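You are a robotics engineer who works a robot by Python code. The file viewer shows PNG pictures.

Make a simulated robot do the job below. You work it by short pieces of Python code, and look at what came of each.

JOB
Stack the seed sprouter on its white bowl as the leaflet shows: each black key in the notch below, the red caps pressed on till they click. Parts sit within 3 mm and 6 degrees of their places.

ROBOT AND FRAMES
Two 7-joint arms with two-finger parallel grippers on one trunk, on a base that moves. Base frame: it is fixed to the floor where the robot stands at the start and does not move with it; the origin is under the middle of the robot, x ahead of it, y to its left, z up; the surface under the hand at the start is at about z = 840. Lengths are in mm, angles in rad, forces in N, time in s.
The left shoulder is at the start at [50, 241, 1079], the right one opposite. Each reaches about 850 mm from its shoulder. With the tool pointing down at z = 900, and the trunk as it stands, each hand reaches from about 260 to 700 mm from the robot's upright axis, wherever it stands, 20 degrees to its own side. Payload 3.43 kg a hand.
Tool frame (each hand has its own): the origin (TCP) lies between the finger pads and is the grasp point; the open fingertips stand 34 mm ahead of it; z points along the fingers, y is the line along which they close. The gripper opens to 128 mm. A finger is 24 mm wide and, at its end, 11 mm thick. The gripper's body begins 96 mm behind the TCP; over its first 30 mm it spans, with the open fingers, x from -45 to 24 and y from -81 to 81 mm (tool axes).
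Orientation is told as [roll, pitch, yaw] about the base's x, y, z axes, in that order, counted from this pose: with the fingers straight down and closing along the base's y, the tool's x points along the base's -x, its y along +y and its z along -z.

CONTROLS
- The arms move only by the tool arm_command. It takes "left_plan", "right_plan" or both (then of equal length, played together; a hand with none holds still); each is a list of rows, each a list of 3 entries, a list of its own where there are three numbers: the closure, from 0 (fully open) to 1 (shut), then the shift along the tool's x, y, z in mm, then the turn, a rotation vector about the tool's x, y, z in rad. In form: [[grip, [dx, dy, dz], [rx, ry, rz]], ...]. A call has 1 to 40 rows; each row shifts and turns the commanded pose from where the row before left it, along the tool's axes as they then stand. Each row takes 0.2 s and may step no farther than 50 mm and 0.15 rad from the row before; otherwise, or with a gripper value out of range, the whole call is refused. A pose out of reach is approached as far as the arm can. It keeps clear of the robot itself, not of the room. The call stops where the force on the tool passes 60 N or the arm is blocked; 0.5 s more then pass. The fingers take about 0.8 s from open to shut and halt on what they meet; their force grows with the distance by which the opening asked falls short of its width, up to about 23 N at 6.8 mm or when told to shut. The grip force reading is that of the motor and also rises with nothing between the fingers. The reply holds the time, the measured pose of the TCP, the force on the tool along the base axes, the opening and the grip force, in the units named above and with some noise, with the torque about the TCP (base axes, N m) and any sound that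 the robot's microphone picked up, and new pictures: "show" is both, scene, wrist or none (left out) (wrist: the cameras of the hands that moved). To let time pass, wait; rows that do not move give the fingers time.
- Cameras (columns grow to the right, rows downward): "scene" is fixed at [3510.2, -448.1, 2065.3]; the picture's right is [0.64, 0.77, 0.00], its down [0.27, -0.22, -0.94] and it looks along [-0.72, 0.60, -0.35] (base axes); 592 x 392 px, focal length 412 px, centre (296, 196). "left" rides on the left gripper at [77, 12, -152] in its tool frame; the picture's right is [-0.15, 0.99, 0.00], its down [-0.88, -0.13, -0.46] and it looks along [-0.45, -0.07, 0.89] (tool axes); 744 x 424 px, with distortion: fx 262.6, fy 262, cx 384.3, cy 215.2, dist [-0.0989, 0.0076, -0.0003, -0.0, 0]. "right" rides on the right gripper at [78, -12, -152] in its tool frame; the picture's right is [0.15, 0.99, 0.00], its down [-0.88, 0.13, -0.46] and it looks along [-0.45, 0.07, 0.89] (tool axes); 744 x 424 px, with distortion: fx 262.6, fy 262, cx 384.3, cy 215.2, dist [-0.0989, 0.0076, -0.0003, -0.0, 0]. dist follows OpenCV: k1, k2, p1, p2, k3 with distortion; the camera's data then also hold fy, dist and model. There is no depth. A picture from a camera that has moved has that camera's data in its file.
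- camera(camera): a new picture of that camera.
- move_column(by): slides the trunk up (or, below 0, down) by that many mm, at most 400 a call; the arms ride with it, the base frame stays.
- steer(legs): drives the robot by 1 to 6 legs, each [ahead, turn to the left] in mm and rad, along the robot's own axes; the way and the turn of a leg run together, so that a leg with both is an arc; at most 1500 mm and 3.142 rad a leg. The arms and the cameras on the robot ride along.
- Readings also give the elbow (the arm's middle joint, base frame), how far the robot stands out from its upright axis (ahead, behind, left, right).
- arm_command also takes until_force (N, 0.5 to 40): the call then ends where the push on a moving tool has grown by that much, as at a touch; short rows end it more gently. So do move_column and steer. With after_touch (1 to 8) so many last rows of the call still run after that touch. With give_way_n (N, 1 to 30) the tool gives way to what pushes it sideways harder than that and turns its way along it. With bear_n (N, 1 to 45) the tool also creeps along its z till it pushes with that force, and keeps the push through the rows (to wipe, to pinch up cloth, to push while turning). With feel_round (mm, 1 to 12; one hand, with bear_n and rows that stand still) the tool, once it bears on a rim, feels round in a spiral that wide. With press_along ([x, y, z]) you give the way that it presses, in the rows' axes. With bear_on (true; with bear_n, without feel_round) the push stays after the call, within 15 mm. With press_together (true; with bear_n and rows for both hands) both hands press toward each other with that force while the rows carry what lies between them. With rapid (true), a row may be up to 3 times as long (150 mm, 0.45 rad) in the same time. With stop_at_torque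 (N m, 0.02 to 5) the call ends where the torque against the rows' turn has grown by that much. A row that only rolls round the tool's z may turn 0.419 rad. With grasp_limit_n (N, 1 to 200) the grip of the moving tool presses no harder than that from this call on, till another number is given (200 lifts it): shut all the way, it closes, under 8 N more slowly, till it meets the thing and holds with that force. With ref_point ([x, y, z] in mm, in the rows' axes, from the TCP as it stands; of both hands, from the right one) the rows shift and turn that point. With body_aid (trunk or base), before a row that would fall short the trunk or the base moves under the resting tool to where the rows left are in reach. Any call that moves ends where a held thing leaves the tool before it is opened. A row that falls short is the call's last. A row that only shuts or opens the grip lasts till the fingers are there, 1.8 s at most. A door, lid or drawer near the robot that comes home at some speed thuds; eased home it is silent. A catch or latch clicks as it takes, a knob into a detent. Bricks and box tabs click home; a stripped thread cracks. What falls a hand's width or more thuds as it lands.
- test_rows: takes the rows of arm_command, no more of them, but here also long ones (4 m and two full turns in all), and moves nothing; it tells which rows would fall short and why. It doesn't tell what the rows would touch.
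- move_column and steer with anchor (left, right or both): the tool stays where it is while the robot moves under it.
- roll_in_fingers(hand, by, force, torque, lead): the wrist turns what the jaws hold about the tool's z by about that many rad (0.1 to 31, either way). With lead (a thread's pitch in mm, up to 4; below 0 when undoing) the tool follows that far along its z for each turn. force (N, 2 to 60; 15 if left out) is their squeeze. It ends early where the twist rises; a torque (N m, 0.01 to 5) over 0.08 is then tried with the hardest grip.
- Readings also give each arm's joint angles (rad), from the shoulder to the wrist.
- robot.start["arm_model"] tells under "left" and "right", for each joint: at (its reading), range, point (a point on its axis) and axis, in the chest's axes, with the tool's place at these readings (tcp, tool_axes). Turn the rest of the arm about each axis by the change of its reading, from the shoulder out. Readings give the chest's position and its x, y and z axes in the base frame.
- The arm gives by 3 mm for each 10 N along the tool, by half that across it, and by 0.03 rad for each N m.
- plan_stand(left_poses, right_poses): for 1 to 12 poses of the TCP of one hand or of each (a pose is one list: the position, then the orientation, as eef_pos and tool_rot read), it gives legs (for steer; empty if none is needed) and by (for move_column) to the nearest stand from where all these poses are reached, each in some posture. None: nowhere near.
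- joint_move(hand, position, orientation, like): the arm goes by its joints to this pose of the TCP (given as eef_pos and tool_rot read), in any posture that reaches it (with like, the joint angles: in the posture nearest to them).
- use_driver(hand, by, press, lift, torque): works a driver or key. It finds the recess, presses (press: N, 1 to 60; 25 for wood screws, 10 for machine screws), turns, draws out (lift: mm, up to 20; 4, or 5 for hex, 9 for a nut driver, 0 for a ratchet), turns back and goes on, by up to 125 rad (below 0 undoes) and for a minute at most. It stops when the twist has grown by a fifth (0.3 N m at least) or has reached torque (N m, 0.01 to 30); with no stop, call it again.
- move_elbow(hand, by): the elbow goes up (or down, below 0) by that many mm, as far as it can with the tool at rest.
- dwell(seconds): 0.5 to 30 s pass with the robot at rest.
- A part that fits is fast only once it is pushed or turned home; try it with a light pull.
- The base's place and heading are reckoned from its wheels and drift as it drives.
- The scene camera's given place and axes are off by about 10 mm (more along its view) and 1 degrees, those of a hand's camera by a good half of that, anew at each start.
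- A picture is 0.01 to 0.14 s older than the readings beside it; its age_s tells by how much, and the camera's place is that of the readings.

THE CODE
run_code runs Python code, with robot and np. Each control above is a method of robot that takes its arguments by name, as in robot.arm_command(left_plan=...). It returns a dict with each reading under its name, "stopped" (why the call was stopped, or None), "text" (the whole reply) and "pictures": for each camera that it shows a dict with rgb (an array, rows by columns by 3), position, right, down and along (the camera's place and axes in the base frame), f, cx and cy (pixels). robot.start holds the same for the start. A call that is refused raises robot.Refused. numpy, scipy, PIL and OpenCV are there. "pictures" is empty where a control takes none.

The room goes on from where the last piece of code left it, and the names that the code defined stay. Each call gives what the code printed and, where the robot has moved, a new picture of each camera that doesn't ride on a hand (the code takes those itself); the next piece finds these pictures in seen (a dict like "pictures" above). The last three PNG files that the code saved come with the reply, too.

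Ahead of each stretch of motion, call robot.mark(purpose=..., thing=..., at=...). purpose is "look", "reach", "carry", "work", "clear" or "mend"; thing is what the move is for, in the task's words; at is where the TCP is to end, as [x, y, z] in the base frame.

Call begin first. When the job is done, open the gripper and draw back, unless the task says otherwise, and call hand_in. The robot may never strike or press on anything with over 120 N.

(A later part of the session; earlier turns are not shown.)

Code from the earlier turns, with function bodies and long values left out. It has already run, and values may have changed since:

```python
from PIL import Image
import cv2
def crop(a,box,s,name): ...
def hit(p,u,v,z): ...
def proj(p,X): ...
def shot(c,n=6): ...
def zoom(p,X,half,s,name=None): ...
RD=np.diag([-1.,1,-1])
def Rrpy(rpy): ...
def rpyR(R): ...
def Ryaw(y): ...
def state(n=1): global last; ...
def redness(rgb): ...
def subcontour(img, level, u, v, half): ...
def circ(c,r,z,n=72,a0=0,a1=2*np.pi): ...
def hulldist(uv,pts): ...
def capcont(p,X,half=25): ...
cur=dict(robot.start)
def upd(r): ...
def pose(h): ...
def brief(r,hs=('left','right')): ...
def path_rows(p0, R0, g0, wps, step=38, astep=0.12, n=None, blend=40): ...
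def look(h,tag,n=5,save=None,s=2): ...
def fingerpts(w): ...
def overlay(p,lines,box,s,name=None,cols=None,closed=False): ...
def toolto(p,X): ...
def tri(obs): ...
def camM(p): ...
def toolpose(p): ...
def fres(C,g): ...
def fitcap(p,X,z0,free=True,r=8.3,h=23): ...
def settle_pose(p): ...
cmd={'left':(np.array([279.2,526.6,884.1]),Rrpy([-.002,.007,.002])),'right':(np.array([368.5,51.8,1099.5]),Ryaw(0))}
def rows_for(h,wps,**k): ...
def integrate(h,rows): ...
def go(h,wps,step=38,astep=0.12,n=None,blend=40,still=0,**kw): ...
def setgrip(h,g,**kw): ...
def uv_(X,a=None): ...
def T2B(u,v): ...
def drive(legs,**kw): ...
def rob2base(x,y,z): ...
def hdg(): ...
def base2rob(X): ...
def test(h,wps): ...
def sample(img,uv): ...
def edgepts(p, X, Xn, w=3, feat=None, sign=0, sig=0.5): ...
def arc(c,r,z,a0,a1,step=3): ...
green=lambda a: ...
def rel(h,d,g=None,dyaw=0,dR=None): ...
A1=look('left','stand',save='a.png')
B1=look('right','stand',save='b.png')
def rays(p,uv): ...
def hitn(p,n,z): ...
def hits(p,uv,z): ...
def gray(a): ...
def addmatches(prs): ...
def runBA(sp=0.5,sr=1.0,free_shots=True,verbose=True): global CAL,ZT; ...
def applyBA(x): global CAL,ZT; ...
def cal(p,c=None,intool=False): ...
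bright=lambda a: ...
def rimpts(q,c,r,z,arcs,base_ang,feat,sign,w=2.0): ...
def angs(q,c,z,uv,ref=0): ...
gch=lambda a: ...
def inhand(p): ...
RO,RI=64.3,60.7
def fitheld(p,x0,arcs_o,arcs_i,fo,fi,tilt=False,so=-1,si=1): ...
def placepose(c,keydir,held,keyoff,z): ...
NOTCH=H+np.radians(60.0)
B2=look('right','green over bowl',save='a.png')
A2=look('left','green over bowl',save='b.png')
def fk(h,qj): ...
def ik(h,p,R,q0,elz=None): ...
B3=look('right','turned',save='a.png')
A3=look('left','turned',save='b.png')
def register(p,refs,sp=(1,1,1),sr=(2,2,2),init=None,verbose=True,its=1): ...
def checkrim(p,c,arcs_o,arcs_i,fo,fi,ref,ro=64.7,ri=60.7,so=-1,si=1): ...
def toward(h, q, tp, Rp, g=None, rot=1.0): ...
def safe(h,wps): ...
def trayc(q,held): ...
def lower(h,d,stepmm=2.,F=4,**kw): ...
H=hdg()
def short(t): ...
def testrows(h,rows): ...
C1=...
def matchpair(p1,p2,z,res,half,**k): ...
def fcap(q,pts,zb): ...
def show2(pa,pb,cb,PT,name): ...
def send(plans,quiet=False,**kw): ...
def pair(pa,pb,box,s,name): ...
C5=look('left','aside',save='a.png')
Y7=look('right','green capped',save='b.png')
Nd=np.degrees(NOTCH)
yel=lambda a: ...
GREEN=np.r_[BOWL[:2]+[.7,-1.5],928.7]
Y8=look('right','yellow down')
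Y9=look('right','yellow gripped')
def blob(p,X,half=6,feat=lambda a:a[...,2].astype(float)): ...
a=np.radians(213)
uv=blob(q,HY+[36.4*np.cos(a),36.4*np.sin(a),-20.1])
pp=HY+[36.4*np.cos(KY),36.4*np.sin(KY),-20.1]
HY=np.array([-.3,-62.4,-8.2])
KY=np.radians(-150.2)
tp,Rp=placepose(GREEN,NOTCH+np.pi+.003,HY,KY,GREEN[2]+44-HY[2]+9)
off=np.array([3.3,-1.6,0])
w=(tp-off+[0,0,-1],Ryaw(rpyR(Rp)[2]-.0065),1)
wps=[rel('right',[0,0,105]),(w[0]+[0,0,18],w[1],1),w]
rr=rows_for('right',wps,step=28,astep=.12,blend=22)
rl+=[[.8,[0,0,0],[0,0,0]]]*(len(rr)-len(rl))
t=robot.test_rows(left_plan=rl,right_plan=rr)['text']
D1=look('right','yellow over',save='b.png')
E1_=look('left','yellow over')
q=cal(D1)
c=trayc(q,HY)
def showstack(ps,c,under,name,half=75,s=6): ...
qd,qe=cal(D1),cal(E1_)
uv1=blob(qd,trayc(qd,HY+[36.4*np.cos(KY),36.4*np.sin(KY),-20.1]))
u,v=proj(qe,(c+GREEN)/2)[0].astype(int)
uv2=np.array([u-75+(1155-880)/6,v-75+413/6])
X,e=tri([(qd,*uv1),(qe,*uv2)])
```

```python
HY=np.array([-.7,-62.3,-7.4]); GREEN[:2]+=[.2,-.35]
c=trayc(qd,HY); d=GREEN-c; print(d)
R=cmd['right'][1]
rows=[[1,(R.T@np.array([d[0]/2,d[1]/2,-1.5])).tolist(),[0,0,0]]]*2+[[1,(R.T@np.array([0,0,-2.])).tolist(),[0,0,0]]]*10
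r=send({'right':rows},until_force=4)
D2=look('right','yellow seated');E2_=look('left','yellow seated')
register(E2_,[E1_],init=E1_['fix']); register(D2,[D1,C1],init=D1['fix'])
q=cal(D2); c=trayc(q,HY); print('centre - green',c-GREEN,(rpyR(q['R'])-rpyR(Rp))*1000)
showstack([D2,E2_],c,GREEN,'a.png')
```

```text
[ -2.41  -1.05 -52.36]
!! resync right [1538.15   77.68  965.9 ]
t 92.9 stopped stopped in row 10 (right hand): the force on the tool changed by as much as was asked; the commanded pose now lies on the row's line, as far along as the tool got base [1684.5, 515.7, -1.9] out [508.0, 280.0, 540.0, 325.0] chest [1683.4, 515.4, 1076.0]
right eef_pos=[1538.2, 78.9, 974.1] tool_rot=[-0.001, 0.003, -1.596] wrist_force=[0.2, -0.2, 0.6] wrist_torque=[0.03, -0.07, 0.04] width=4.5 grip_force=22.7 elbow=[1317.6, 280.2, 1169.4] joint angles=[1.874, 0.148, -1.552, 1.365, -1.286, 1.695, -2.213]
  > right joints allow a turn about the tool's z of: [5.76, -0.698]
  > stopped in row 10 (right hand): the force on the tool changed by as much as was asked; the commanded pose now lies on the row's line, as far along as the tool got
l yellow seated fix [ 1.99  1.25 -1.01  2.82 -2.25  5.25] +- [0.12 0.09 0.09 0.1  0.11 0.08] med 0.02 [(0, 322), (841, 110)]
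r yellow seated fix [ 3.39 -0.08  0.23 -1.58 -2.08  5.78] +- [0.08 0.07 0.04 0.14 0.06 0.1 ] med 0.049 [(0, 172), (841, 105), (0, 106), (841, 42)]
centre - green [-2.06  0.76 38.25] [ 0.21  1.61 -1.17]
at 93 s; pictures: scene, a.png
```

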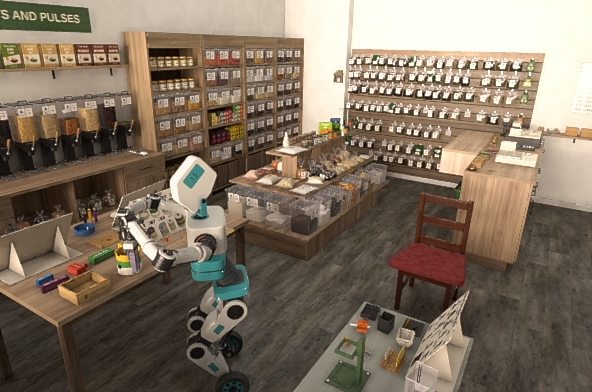

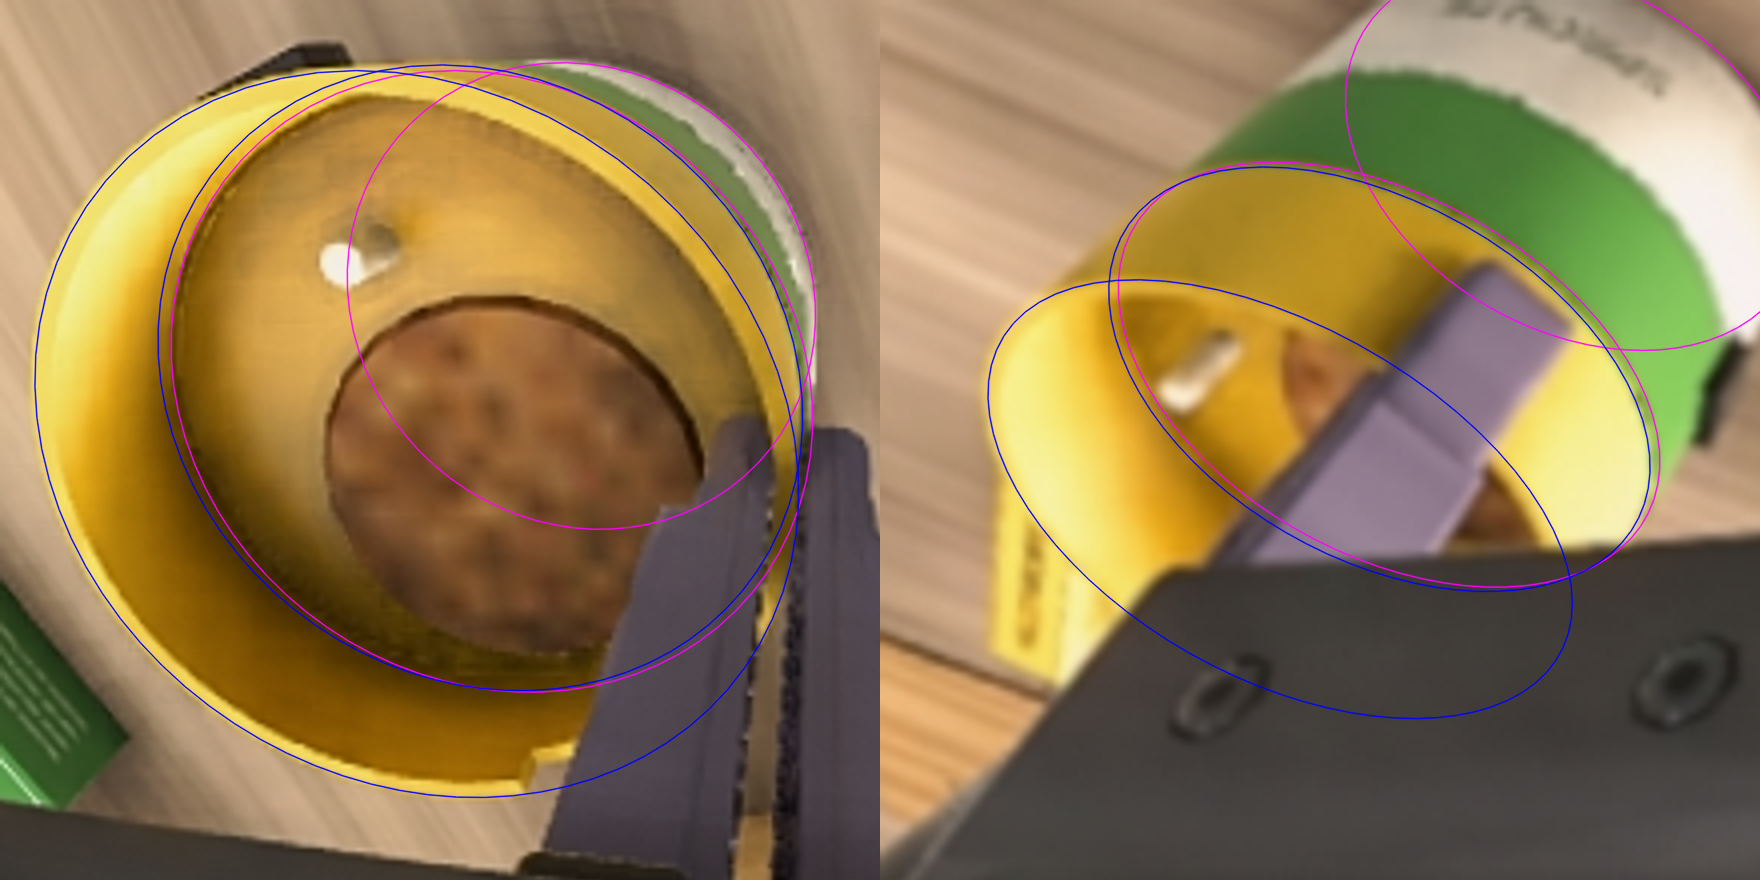

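```python
wh=lambda a:a[...,2]/(1+a.sum(2))*300
def stackcheck(pl,pr):
    print(' L: green',checkrim(pl,np.r_[GREEN[:2],891.4],[(20,150)],[],green,None,Nd,RO,RI)[0],'bowl',checkrim(pl,np.r_[GREEN[:2],ZT],[(20,150)],[],wh,None,Nd,RO,RI)[0],
          ' R: green',checkrim(pr,np.r_[GREEN[:2],891.4],[(100,150)],[],green,None,Nd,RO,RI)[0],'bowl',checkrim(pr,np.r_[GREEN[:2],ZT],[(100,160)],[],wh,None,Nd,RO,RI)[0],
          'yellow foot by L',checkrim(pl,np.r_[GREEN[:2],928.7],[(10,60),(110,160)],[],lambda a:-green(a),None,Nd,RO,RI)[0])
stackcheck(E1_,D1); stackcheck(E2_,D2)
pair(E1_,E2_,(130,190,280,320),6,'a.png')
```

```text
L: green [ 0.03 -0.17] bowl [-1.4   0.13]  R: green [0.   0.12] bowl [-0.13  0.41] yellow foot by L [-1.96  0.14]
 L: green [-1.52  0.09] bowl [-1.36  0.12]  R: green [-1.15  0.51] bowl [-0.08  0.4 ] yellow foot by L [-1.67  0.43]
at 93 s; pictures: a.png
```

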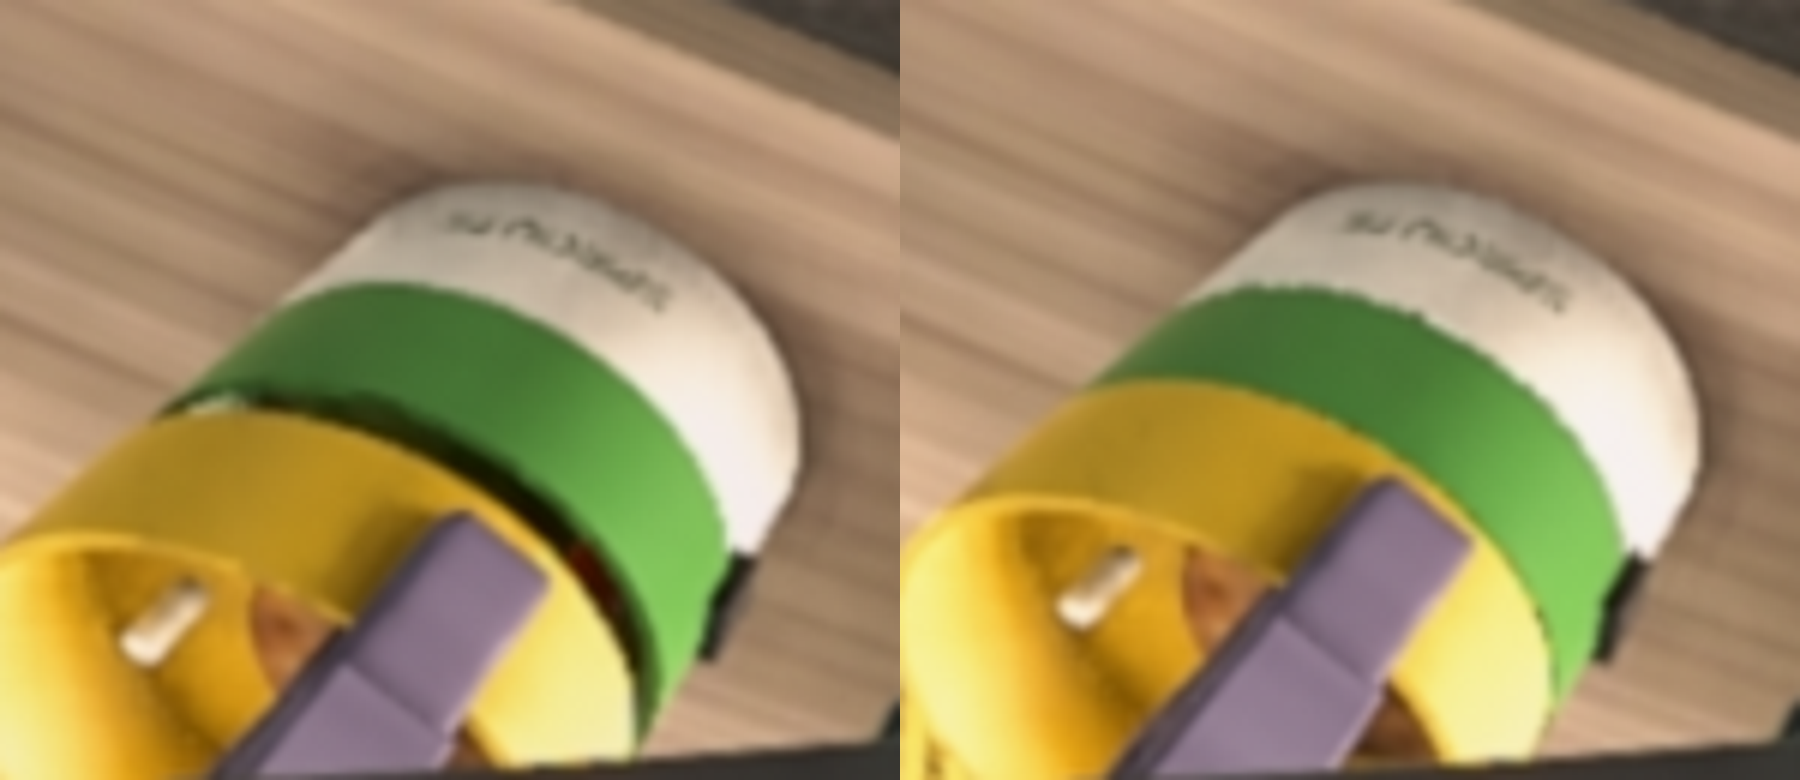

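```python
r=go('right',[rel('right',[1.7,-.6,-.4])],n=2)
D3=look('right','yellow eased');E3_=look('left','yellow eased')
register(E3_,[E1_],init=E1_['fix']); register(D3,[D1,C1],init=D1['fix'])
q=cal(D3); c=trayc(q,HY); print('centre - green',c-GREEN,(rpyR(q['R'])-rpyR(Rp))*1000); stackcheck(E3_,D3)
CAP1=tri([(cal(B1),486/2,159/2),(cal(A1),180/2,441/2)])[0]; x,e=fitcap(B1,CAP1,ZT); print(CAP1,x,e,base2rob(x[:2])); CAP1=np.r_[x[:2],ZT]
for n,(u,v) in dict(corner=(622,331),e=(130,62),up=(480,566)).items(): print(n,base2rob(hit(cal(B1),u/2,v/2,ZT)))
print('leaflet top corner',tri([(cal(A2),98/2,775/2),(cal(A1),98/2,775/2)])[0] if 0 else '')
Image.fromarray(A2['rgb']).crop((0,170,200,424)).resize((800,1016),Image.BICUBIC).save('a.png')
```

```text
t 93.5 stopped None base [1684.5, 515.7, -1.9] out [508.0, 280.0, 540.0, 322.0] chest [1683.5, 515.4, 1076.0]
right eef_pos=[1539.9, 79.1, 974.3] tool_rot=[-0.001, 0.003, -1.596] wrist_force=[-0.2, -0.3, -0.1] wrist_torque=[0.01, -0.01, 0.02] width=4.5 grip_force=22.9 elbow=[1318.9, 277.5, 1170.5] joint angles=[1.874, 0.141, -1.552, 1.361, -1.286, 1.696, -2.211]
  > right joints allow a turn about the tool's z of: [5.76, -0.698]
l yellow eased fix [ 1.85  1.29 -0.91  2.81 -2.36  5.3 ] +- [0.12 0.09 0.09 0.1  0.11 0.08] med 0.019 [(0, 323), (841, 112)]
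r yellow eased fix [ 3.18 -1.34 -0.3  -0.9  -2.74  7.19] +- [0.08 0.08 0.04 0.14 0.06 0.1 ] med 0.044 [(0, 178), (841, 103), (0, 106), (841, 39)]
centre - green [ 0.15  0.68 38.24] [-0.36  2.31 -0.9 ]
 L: green [-1.49  0.16] bowl [-1.37  0.1 ]  R: green [-0.97  0.57] bowl [-0.14  0.38] yellow foot by L [0.14 0.88]
[1215.54  358.64  852.54] [1215.92  357.7     8.21   22.93] 0.13919547374863156 [ 301.97 -390.28]
corner [ 404.03 -358.88  841.34]
e [ 176.69 -584.38  841.34]
up [ 544.65 -528.37  841.34]
leaflet top corner
at 94 s; pictures: scene, a.png
```

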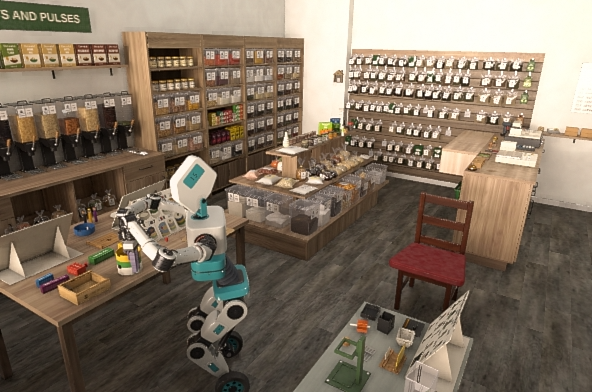

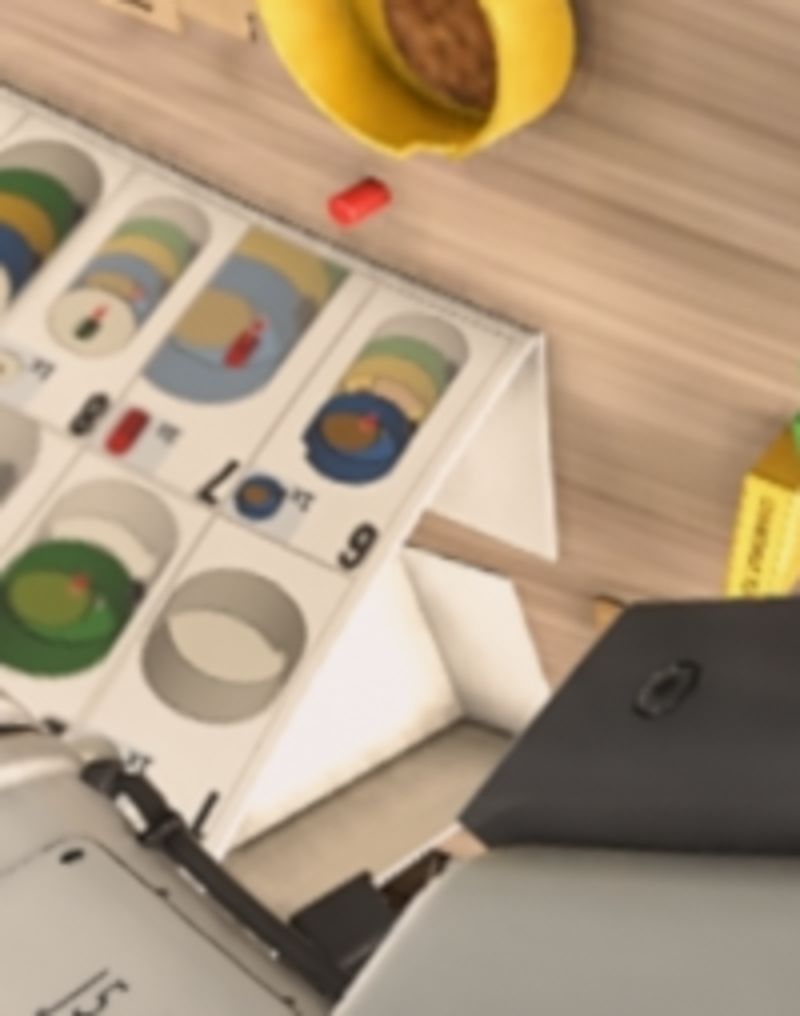

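```python
YEL=np.r_[c[:2],966.5]
robot.mark(purpose='clear',thing='yellow tray',at=(cmd['right'][0]+[0,0,60]).tolist())
r=setgrip('right',.84,quiet=True)
D4=look('right','yellow released'); register(D4,[D1,C1],init=D1['fix'])
off=np.array([3.0,-1.6,0]); Rc=Ryaw(H+np.radians(10)); t1=np.r_[CAP1[:2],925]-off
wps=[rel('right',[0,0,62],.84),(np.r_[t1[:2]*.75+cmd['right'][0][:2]*.25,1020],Rc,.75),(t1+[0,0,30],Rc,.7),(t1,Rc,.7)]
rows=rows_for('right',wps,step=35,blend=25); t=testrows('right',rows+[[.7,[0,0,40],[0,0,0]]]); print(t); assert 'every row' in t
robot.mark(purpose='reach',thing='red cap',at=[t1[0],t1[1],885])
r=send({'right':rows})
K1=look('right','cap1 hover',save='a.png'); register(K1,[B1,Y7,A1],init=[2.5,-1.5,0,0,0,6],sp=(2,2,1.5))
x,e=fitcap(K1,CAP1+[0,0,12],ZT); q=cal(K1); print(x,e,q['R'].T@(np.r_[x[:2],ZT]-q['tcp']),rpyR(q['R'])*1000)
```

```text
r yellow released fix [ 3.4  -1.44 -0.23 -0.89 -2.29  7.  ] +- [0.08 0.07 0.04 0.14 0.06 0.1 ] med 0.047 [(0, 178), (841, 99), (0, 106), (841, 43)]
every row is in reach
t 98.5 stopped None base [1684.5, 515.7, -1.9] out [441.0, 280.0, 539.0, 613.0] chest [1683.3, 514.4, 1072.6]
right eef_pos=[1213.9, 358.4, 927.7] tool_rot=[-0.003, 0.004, -1.728] wrist_force=[0.2, 0.8, 0.4] wrist_torque=[-0.02, -0.05, -0.01] width=38.1 grip_force=0.0 elbow=[1140.1, 636.8, 1077.5] joint angles=[1.883, 1.592, -1.539, 2.22, -1.363, 1.852, -2.663]
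  > right joints allow a turn about the tool's z of: [5.585, -0.349]
r cap1 hover fix [ 1.72 -3.73  0.94 -1.8  -0.06  5.39] +- [0.17 0.24 0.19 0.68 0.36 0.36] med 0.149 [(841, 31), (841, 36), (0, 15), (841, 49)]
[1215.08  358.47    7.92   22.3 ] 0.35927657187723294 [ 3.51 -0.86 87.45] [   -2.69     2.46 -1718.4 ]
at 99 s; pictures: scene, a.png
```

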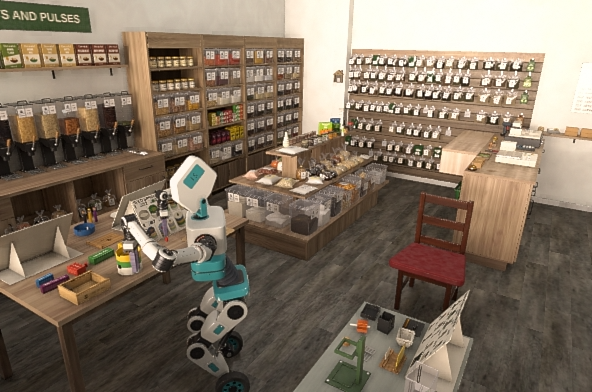

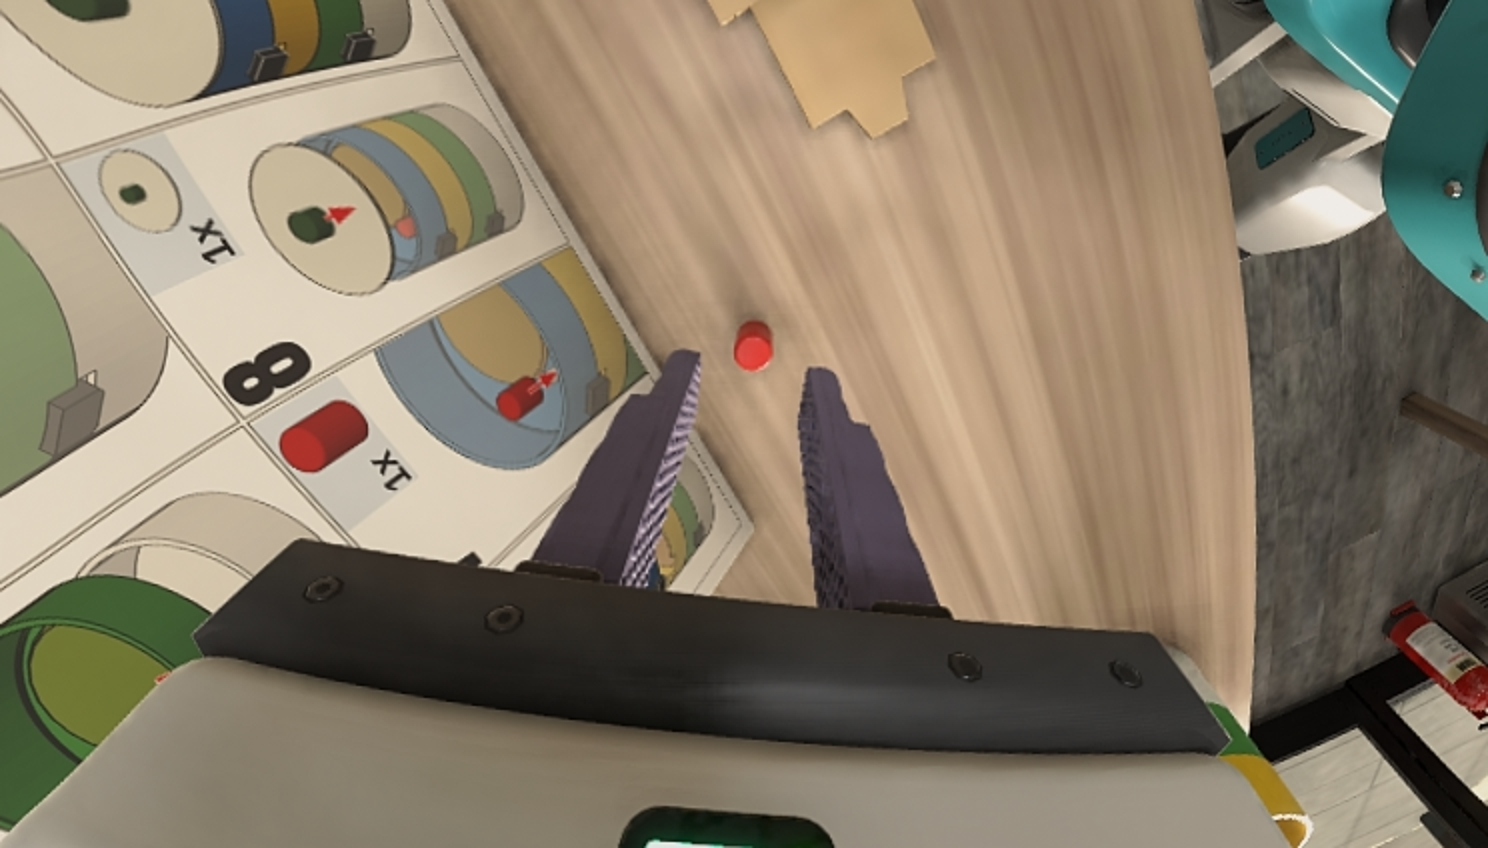

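```python
C1XY=x[:2].copy()
w=toward('right',q,np.r_[C1XY,885.6],Ryaw(rpyR(q['R'])[2]),.75,rot=.5)
PY=YEL+[36.4*np.cos(NOTCH+np.pi),36.4*np.sin(NOTCH+np.pi),-20.1]
Rq=Ryaw(NOTCH-.006)
safe('right',[w,(w[0]+[0,0,130],w[1],1),(PY+[0,0,85]-off,Rq,1),(PY+[0,0,20]-off,Rq,1)])
r=go('right',[w],step=18)
K2=look('right','cap1 down'); register(K2,[K1],init=K1['fix'])
x,e=fitcap(K2,CAP1+[0,0,12],ZT); q=cal(K2); print(x,e,q['R'].T@(np.r_[x[:2],ZT]-q['tcp']),q['R'].T@(np.r_[C1XY,ZT]-q['tcp']),rpyR(q['R'])*1000)
crop(K2['rgb'],(320,150,440,250),8,'a.png')
```

```text
t 99.8 stopped None base [1684.5, 515.7, -1.9] out [441.0, 280.0, 539.0, 614.0] chest [1683.3, 514.4, 1072.6]
right eef_pos=[1212.4, 362.8, 885.1] tool_rot=[-0.003, 0.006, -1.728] wrist_force=[0.7, -0.1, -0.8] wrist_torque=[-0.02, 0.02, 0.0] width=32.2 grip_force=0.1 elbow=[1147.4, 651.7, 1071.7] joint angles=[1.791, 1.642, -1.602, 2.264, -1.463, 1.731, -2.69]
  > right joints allow a turn about the tool's z of: [5.585, -0.175]
r cap1 down fix [ 2.23 -2.96  1.88  0.35 -0.32  5.87] +- [0.08 0.12 0.13 0.65 0.28 0.38] med 0.084 [(0, 5), (841, 107)]
[1215.28  359.03    7.59   24.25] 0.45340944010113843 [ 0.27  0.1  44.33] [-0.31 -0.02 44.33] [   -2.99     3.83 -1718.18]
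at 100 s; pictures: scene, a.png
```

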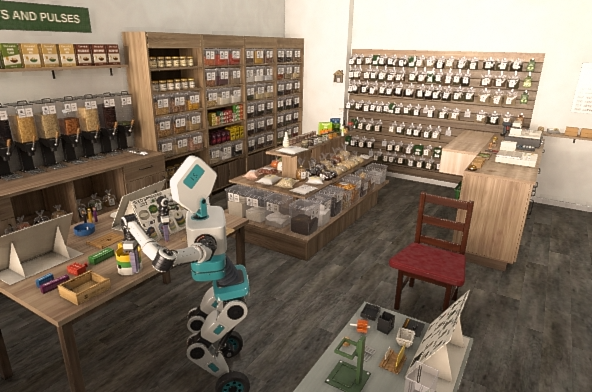

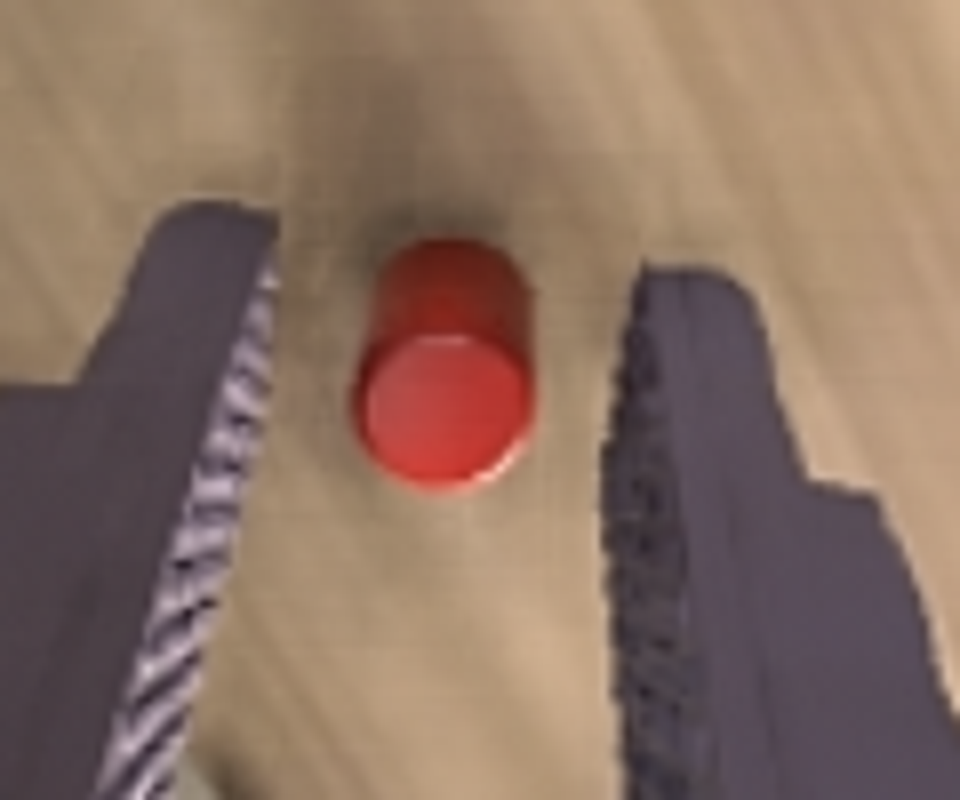

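```python
r=setgrip('right',1.0)
K3=look('right','cap1 gripped')
HC=np.array([-.1,0,-44.3])
t2=PY+[0,0,44.3+15]-off
p0=cmd['right'][0]
wps=[rel('right',[0,0,70]),(np.r_[p0[:2]*.5+t2[:2]*.5,1030],Ryaw(H+np.radians(22)),1),(np.r_[t2[:2],1034],Rq,1),(t2,Rq,1)]
rows=rows_for('right',wps,step=30,blend=22); t=testrows('right',rows+[[1,[0,0,40],[0,0,0]]]); print(t,len(rows)); assert 'every row' in t
robot.mark(purpose='carry',thing='red cap',at=(t2-[0,0,15]).tolist())
r=send({'right':rows})
K4=look('right','cap1 over',save='a.png'); E4_=look('left','watch cap1')
register(K4,[D1,B3,C1],init=[3,-1.5,0,0,0,6],sp=(2,2,1.5)); register(E4_,[E1_],init=E1_['fix'])
q=cal(K4); cb=trayc(q,HC); print(cb-PY)
show2(K4,E4_,cb,PY,'b.png')
```

```text
t 100.8 stopped None base [1684.5, 515.7, -1.9] out [441.0, 280.0, 539.0, 613.0] chest [1683.3, 514.4, 1072.6]
right eef_pos=[1212.3, 362.9, 885.1] tool_rot=[-0.003, 0.006, -1.728] wrist_force=[0.3, -0.4, -0.2] wrist_torque=[-0.01, -0.02, -0.01] width=16.0 grip_force=22.6 elbow=[1147.4, 651.7, 1071.7] joint angles=[1.791, 1.642, -1.602, 2.264, -1.463, 1.731, -2.69]
  > right joints allow a turn about the tool's z of: [5.585, -0.175]
every row is in reach 18
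t 104.8 stopped None base [1684.5, 515.7, -1.9] out [518.0, 280.0, 540.0, 399.0] chest [1683.6, 515.9, 1075.0]
right eef_pos=[1462.9, 112.1, 1005.3] tool_rot=[-0.005, 0.01, -1.075] wrist_force=[-0.4, 0.2, -0.4] wrist_torque=[0.03, -0.01, -0.01] width=16.0 grip_force=22.7 elbow=[1258.5, 315.0, 1174.1] joint angles=[1.904, 0.382, -1.492, 1.527, -1.264, 1.791, -2.779]
  > right joints allow a turn about the tool's z of: [6.283, -0.175]
r cap1 over fix [ 2.57  0.42 -0.96 -1.03 -3.2   6.25] +- [0.05 0.08 0.04 0.18 0.06 0.11] med 0.077 [(0, 84), (841, 69), (0, 70), (841, 143), (0, 99), (841, 128)]
l watch cap1 fix [ 1.99  1.25 -0.96  2.82 -2.29  5.28] +- [0.13 0.09 0.09 0.1  0.11 0.08] med 0.014 [(0, 323), (841, 109)]
[ 1.39 -0.12 14.55]
at 105 s; pictures: scene, a.png, b.png
```

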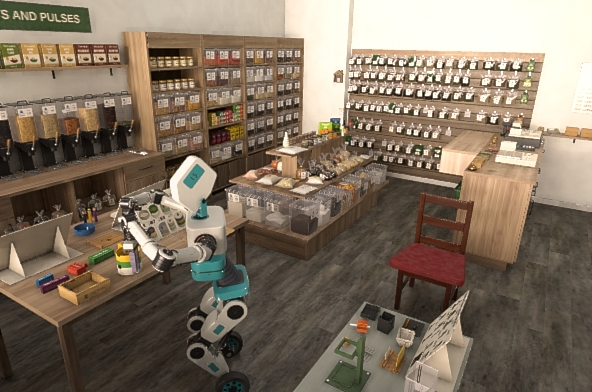

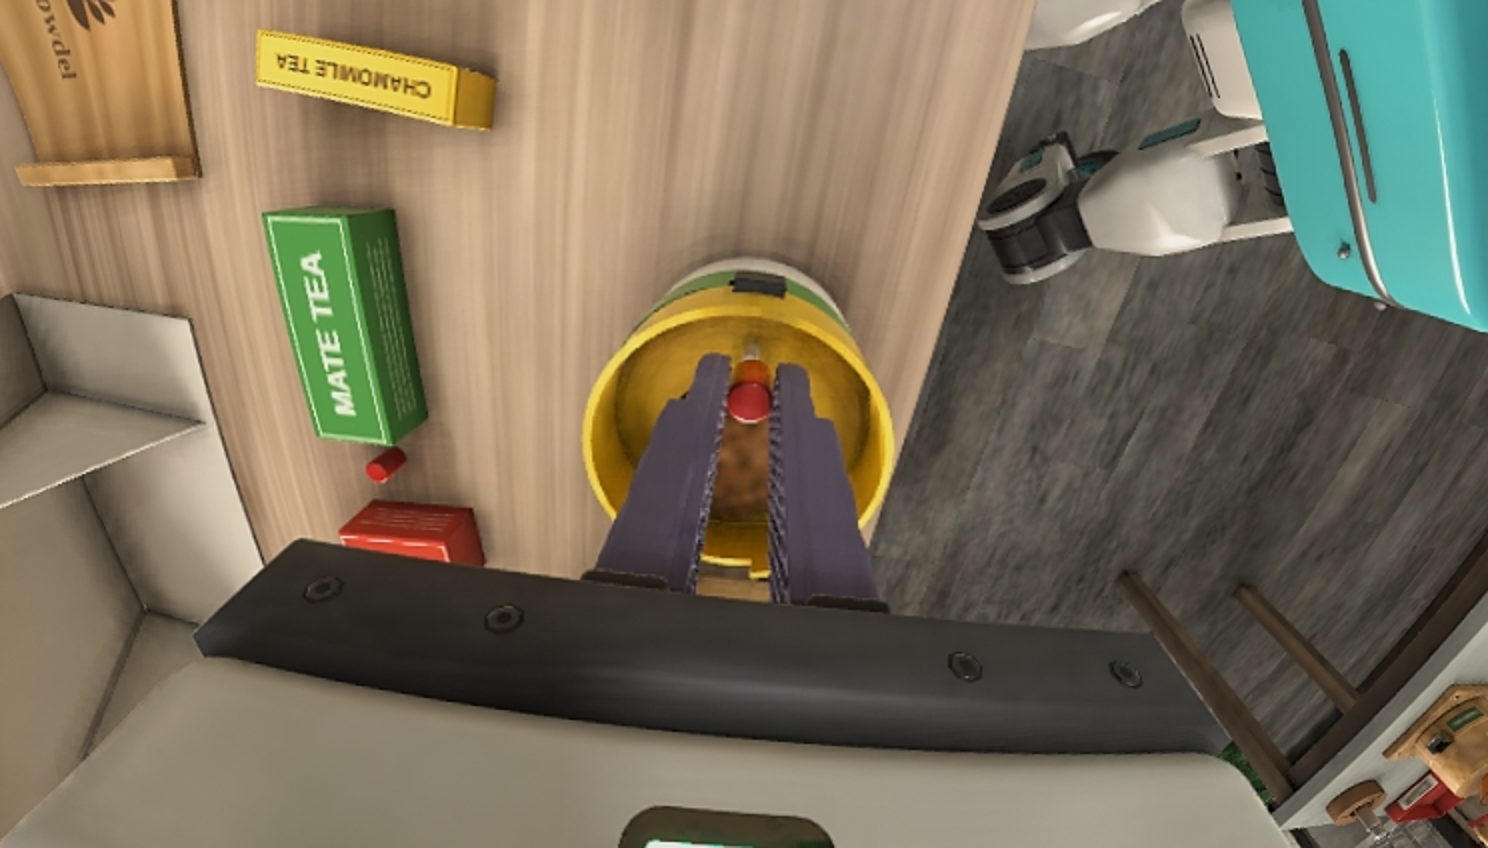

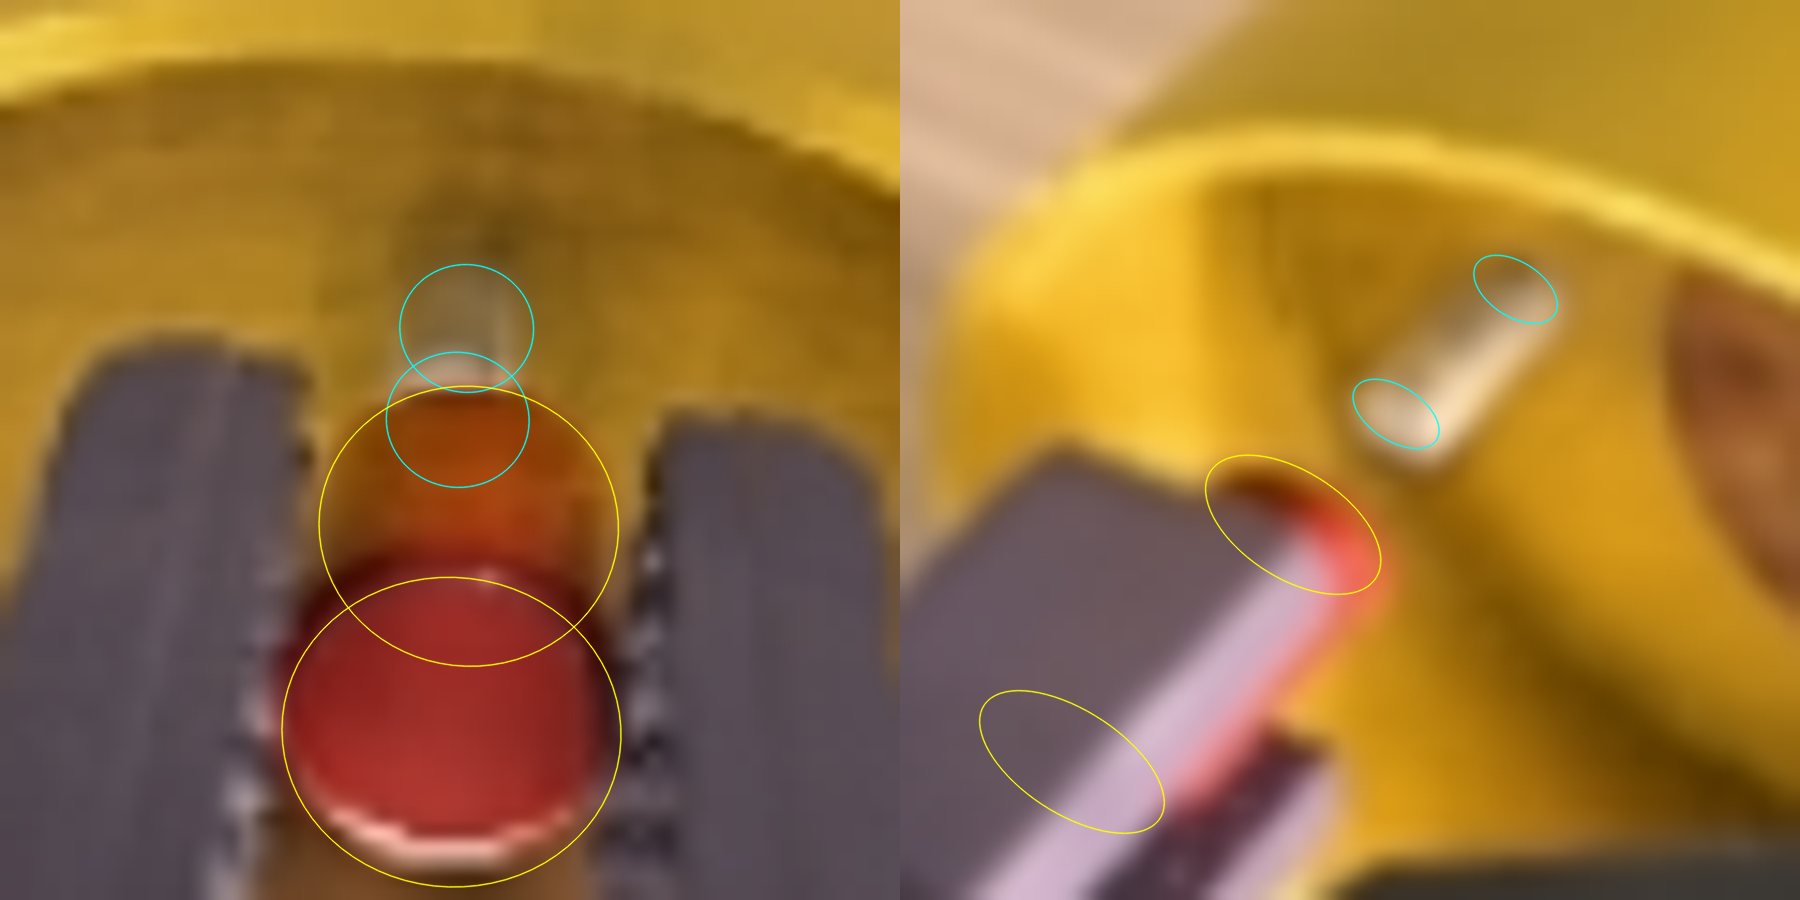

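```python
r=go('right',[rel('right',[-1.0,0.1,-11])],n=3)
K5=look('right','cap1 low'); E5_=look('left','watch cap1 low')
register(K5,[K4,D1,C1],init=K4['fix']); register(E5_,[E1_],init=E1_['fix'])
q=cal(K5); cb=trayc(q,HC); print(cb-PY,rpyR(q['R'])*1000)
show2(K5,E5_,cb,PY,'b.png')
```

```text
t 105.9 stopped None base [1684.5, 515.7, -1.9] out [519.0, 280.0, 540.0, 402.0] chest [1683.7, 516.0, 1075.0]
right eef_pos=[1460.5, 112.0, 995.9] tool_rot=[-0.005, 0.01, -1.075] wrist_force=[-1.1, 0.2, 0.4] wrist_torque=[0.03, 0.02, -0.03] width=16.0 grip_force=23.5 elbow=[1251.3, 313.4, 1168.6] joint angles=[1.887, 0.391, -1.499, 1.545, -1.279, 1.777, -2.775]
  > right joints allow a turn about the tool's z of: [6.283, -0.175]
r cap1 low fix [ 2.47 -0.66  0.07 -1.75 -1.92  7.62] +- [0.04 0.07 0.03 0.16 0.06 0.1 ] med 0.079 [(0, 103), (841, 191), (0, 82), (841, 71), (0, 95), (841, 126)]
l watch cap1 low fix [ 1.99  1.26 -0.96  2.82 -2.19  5.34] +- [0.13 0.09 0.09 0.1  0.11 0.08] med 0.02 [(0, 323), (841, 109)]
[ 0.26 -0.35  5.2 ] [   -1.89     5.93 -1070.84]
at 106 s; pictures: scene, b.png
```

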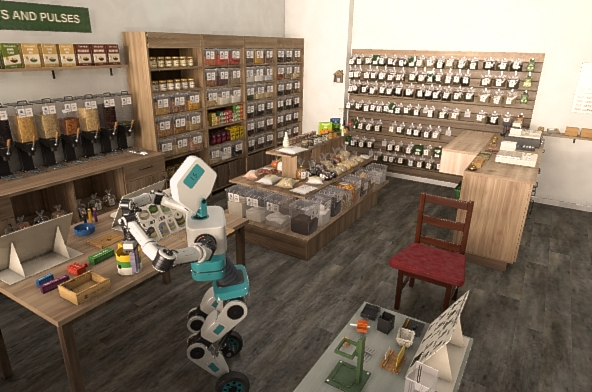

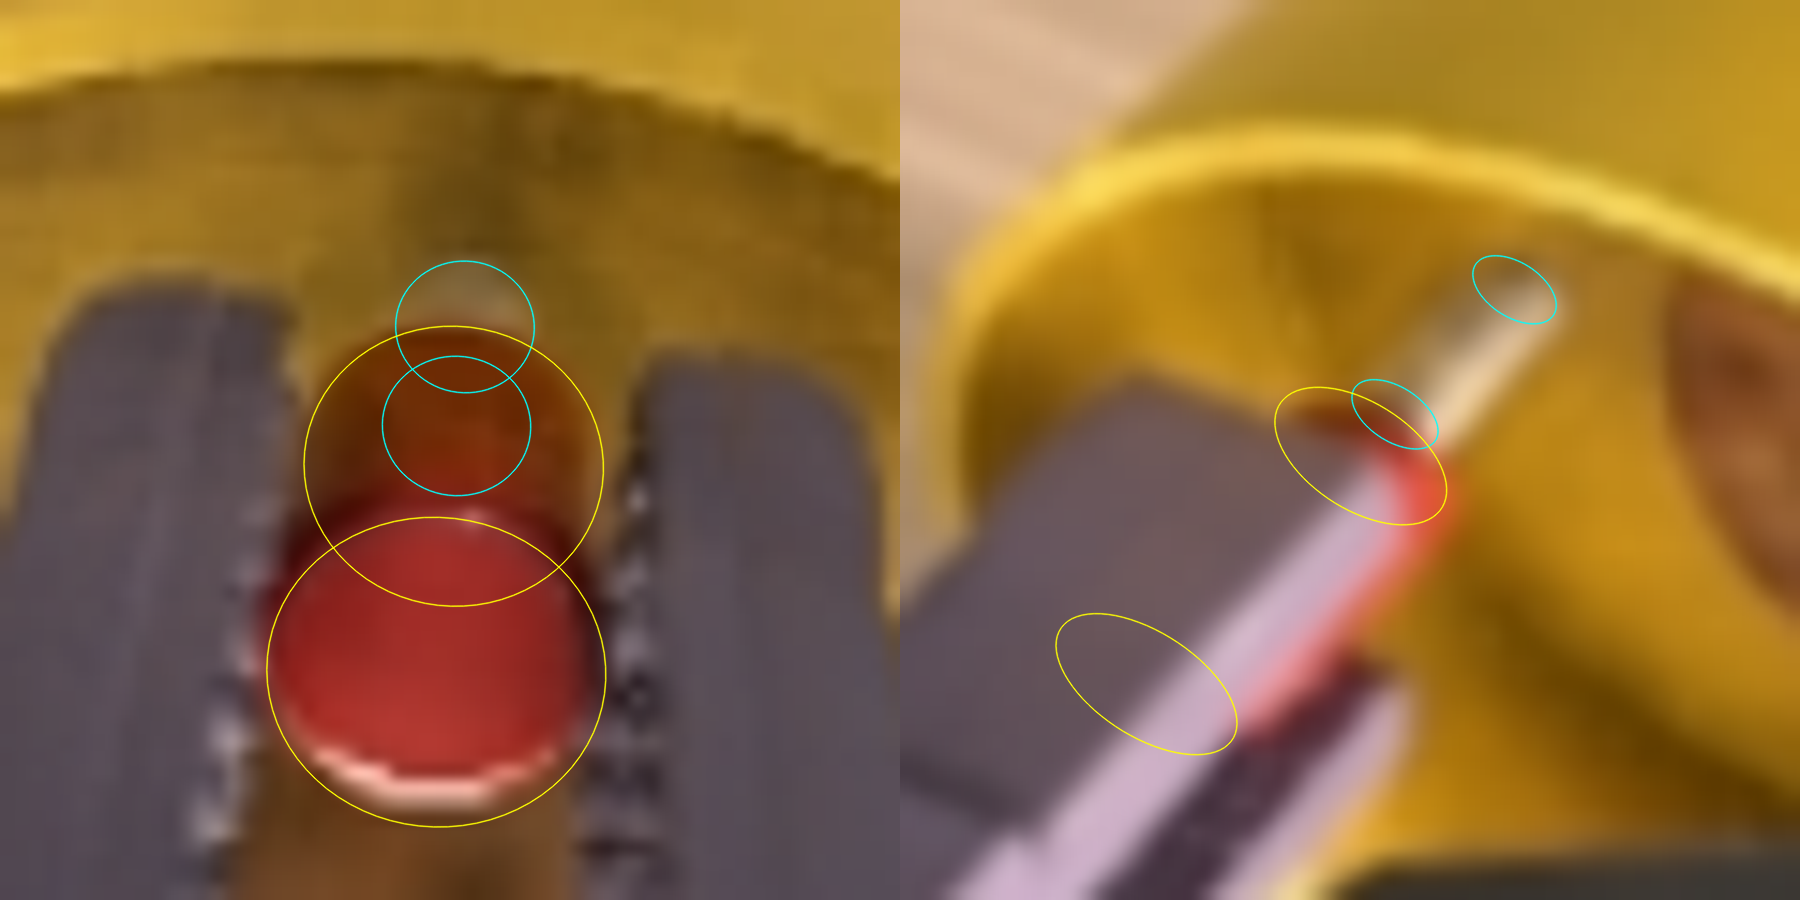

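```python
robot.mark(purpose='work',thing='red cap',at=(cmd['right'][0]-[0,0,22]).tolist())
z0=cur['right_eef_pos'][2]
r=lower('right',18,stepmm=3.,F=6)
if not r['stopped']:
    r=lower('right',15,stepmm=1.5,F=16)
K6=look('right','cap1 pressed'); E6_=look('left','watch cap1 pressed')
register(K6,[K5,K4],init=K4['fix']); register(E6_,[E1_],init=E1_['fix'])
q=cal(K6); cb=trayc(q,HC); print(cb-PY,rpyR(q['R'])*1000,cmd['right'][0])
show2(K6,E6_,cb,PY,'b.png')
```

```text
t 107.4 stopped None base [1684.5, 515.6, -1.9] out [518.0, 280.0, 540.0, 405.0] chest [1683.6, 515.9, 1075.0]
right eef_pos=[1461.4, 111.6, 978.4] tool_rot=[-0.005, 0.01, -1.077] wrist_force=[-0.3, -0.5, -0.1] wrist_torque=[-0.01, 0.01, -0.01] width=16.0 grip_force=23.0 elbow=[1248.5, 313.3, 1156.9] joint angles=[1.859, 0.403, -1.511, 1.576, -1.302, 1.747, -2.765]
  > right joints allow a turn about the tool's z of: [6.283, -0.175]
!! resync right [1460.36  112.44  961.7 ]
t 110.0 stopped stopped in row 10 (right hand): the force on the tool changed by as much as was asked; the commanded pose now lies on the row's line, as far along as the tool got base [1684.5, 515.6, -1.9] out [518.0, 280.0, 540.0, 405.0] chest [1683.6, 516.1, 1074.9]
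right eef_pos=[1461.6, 113.5, 972.3] tool_rot=[-0.006, 0.008, -1.077] wrist_force=[-1.2, 0.4, 2.9] wrist_torque=[-0.02, 0.02, -0.02] width=16.0 grip_force=22.6 elbow=[1250.9, 315.3, 1154.5] joint angles=[1.848, 0.405, -1.513, 1.585, -1.312, 1.74, -2.759]
  > right joints allow a turn about the tool's z of: [6.283, -0.175]
  > heard: snap
  > stopped in row 10 (right hand): the force on the tool changed by as much as was asked; the commanded pose now lies on the row's line, as far along as the tool got
r cap1 pressed fix [ 2.15 -0.65  0.95 -1.36 -3.48  6.22] +- [0.04 0.07 0.04 0.16 0.07 0.11] med 0.088 [(0, 97), (841, 162), (0, 97), (841, 162)]
l watch cap1 pressed fix [ 2.11  1.27 -1.03  2.92 -2.31  5.42] +- [0.13 0.09 0.09 0.1  0.11 0.08] med 0.023 [(0, 323), (841, 109)]
[ -0.24   0.66 -18.05] [   -3.44     4.02 -1071.48] [1461.6  113.5  972.3]
at 110 s; pictures: scene, b.png
```

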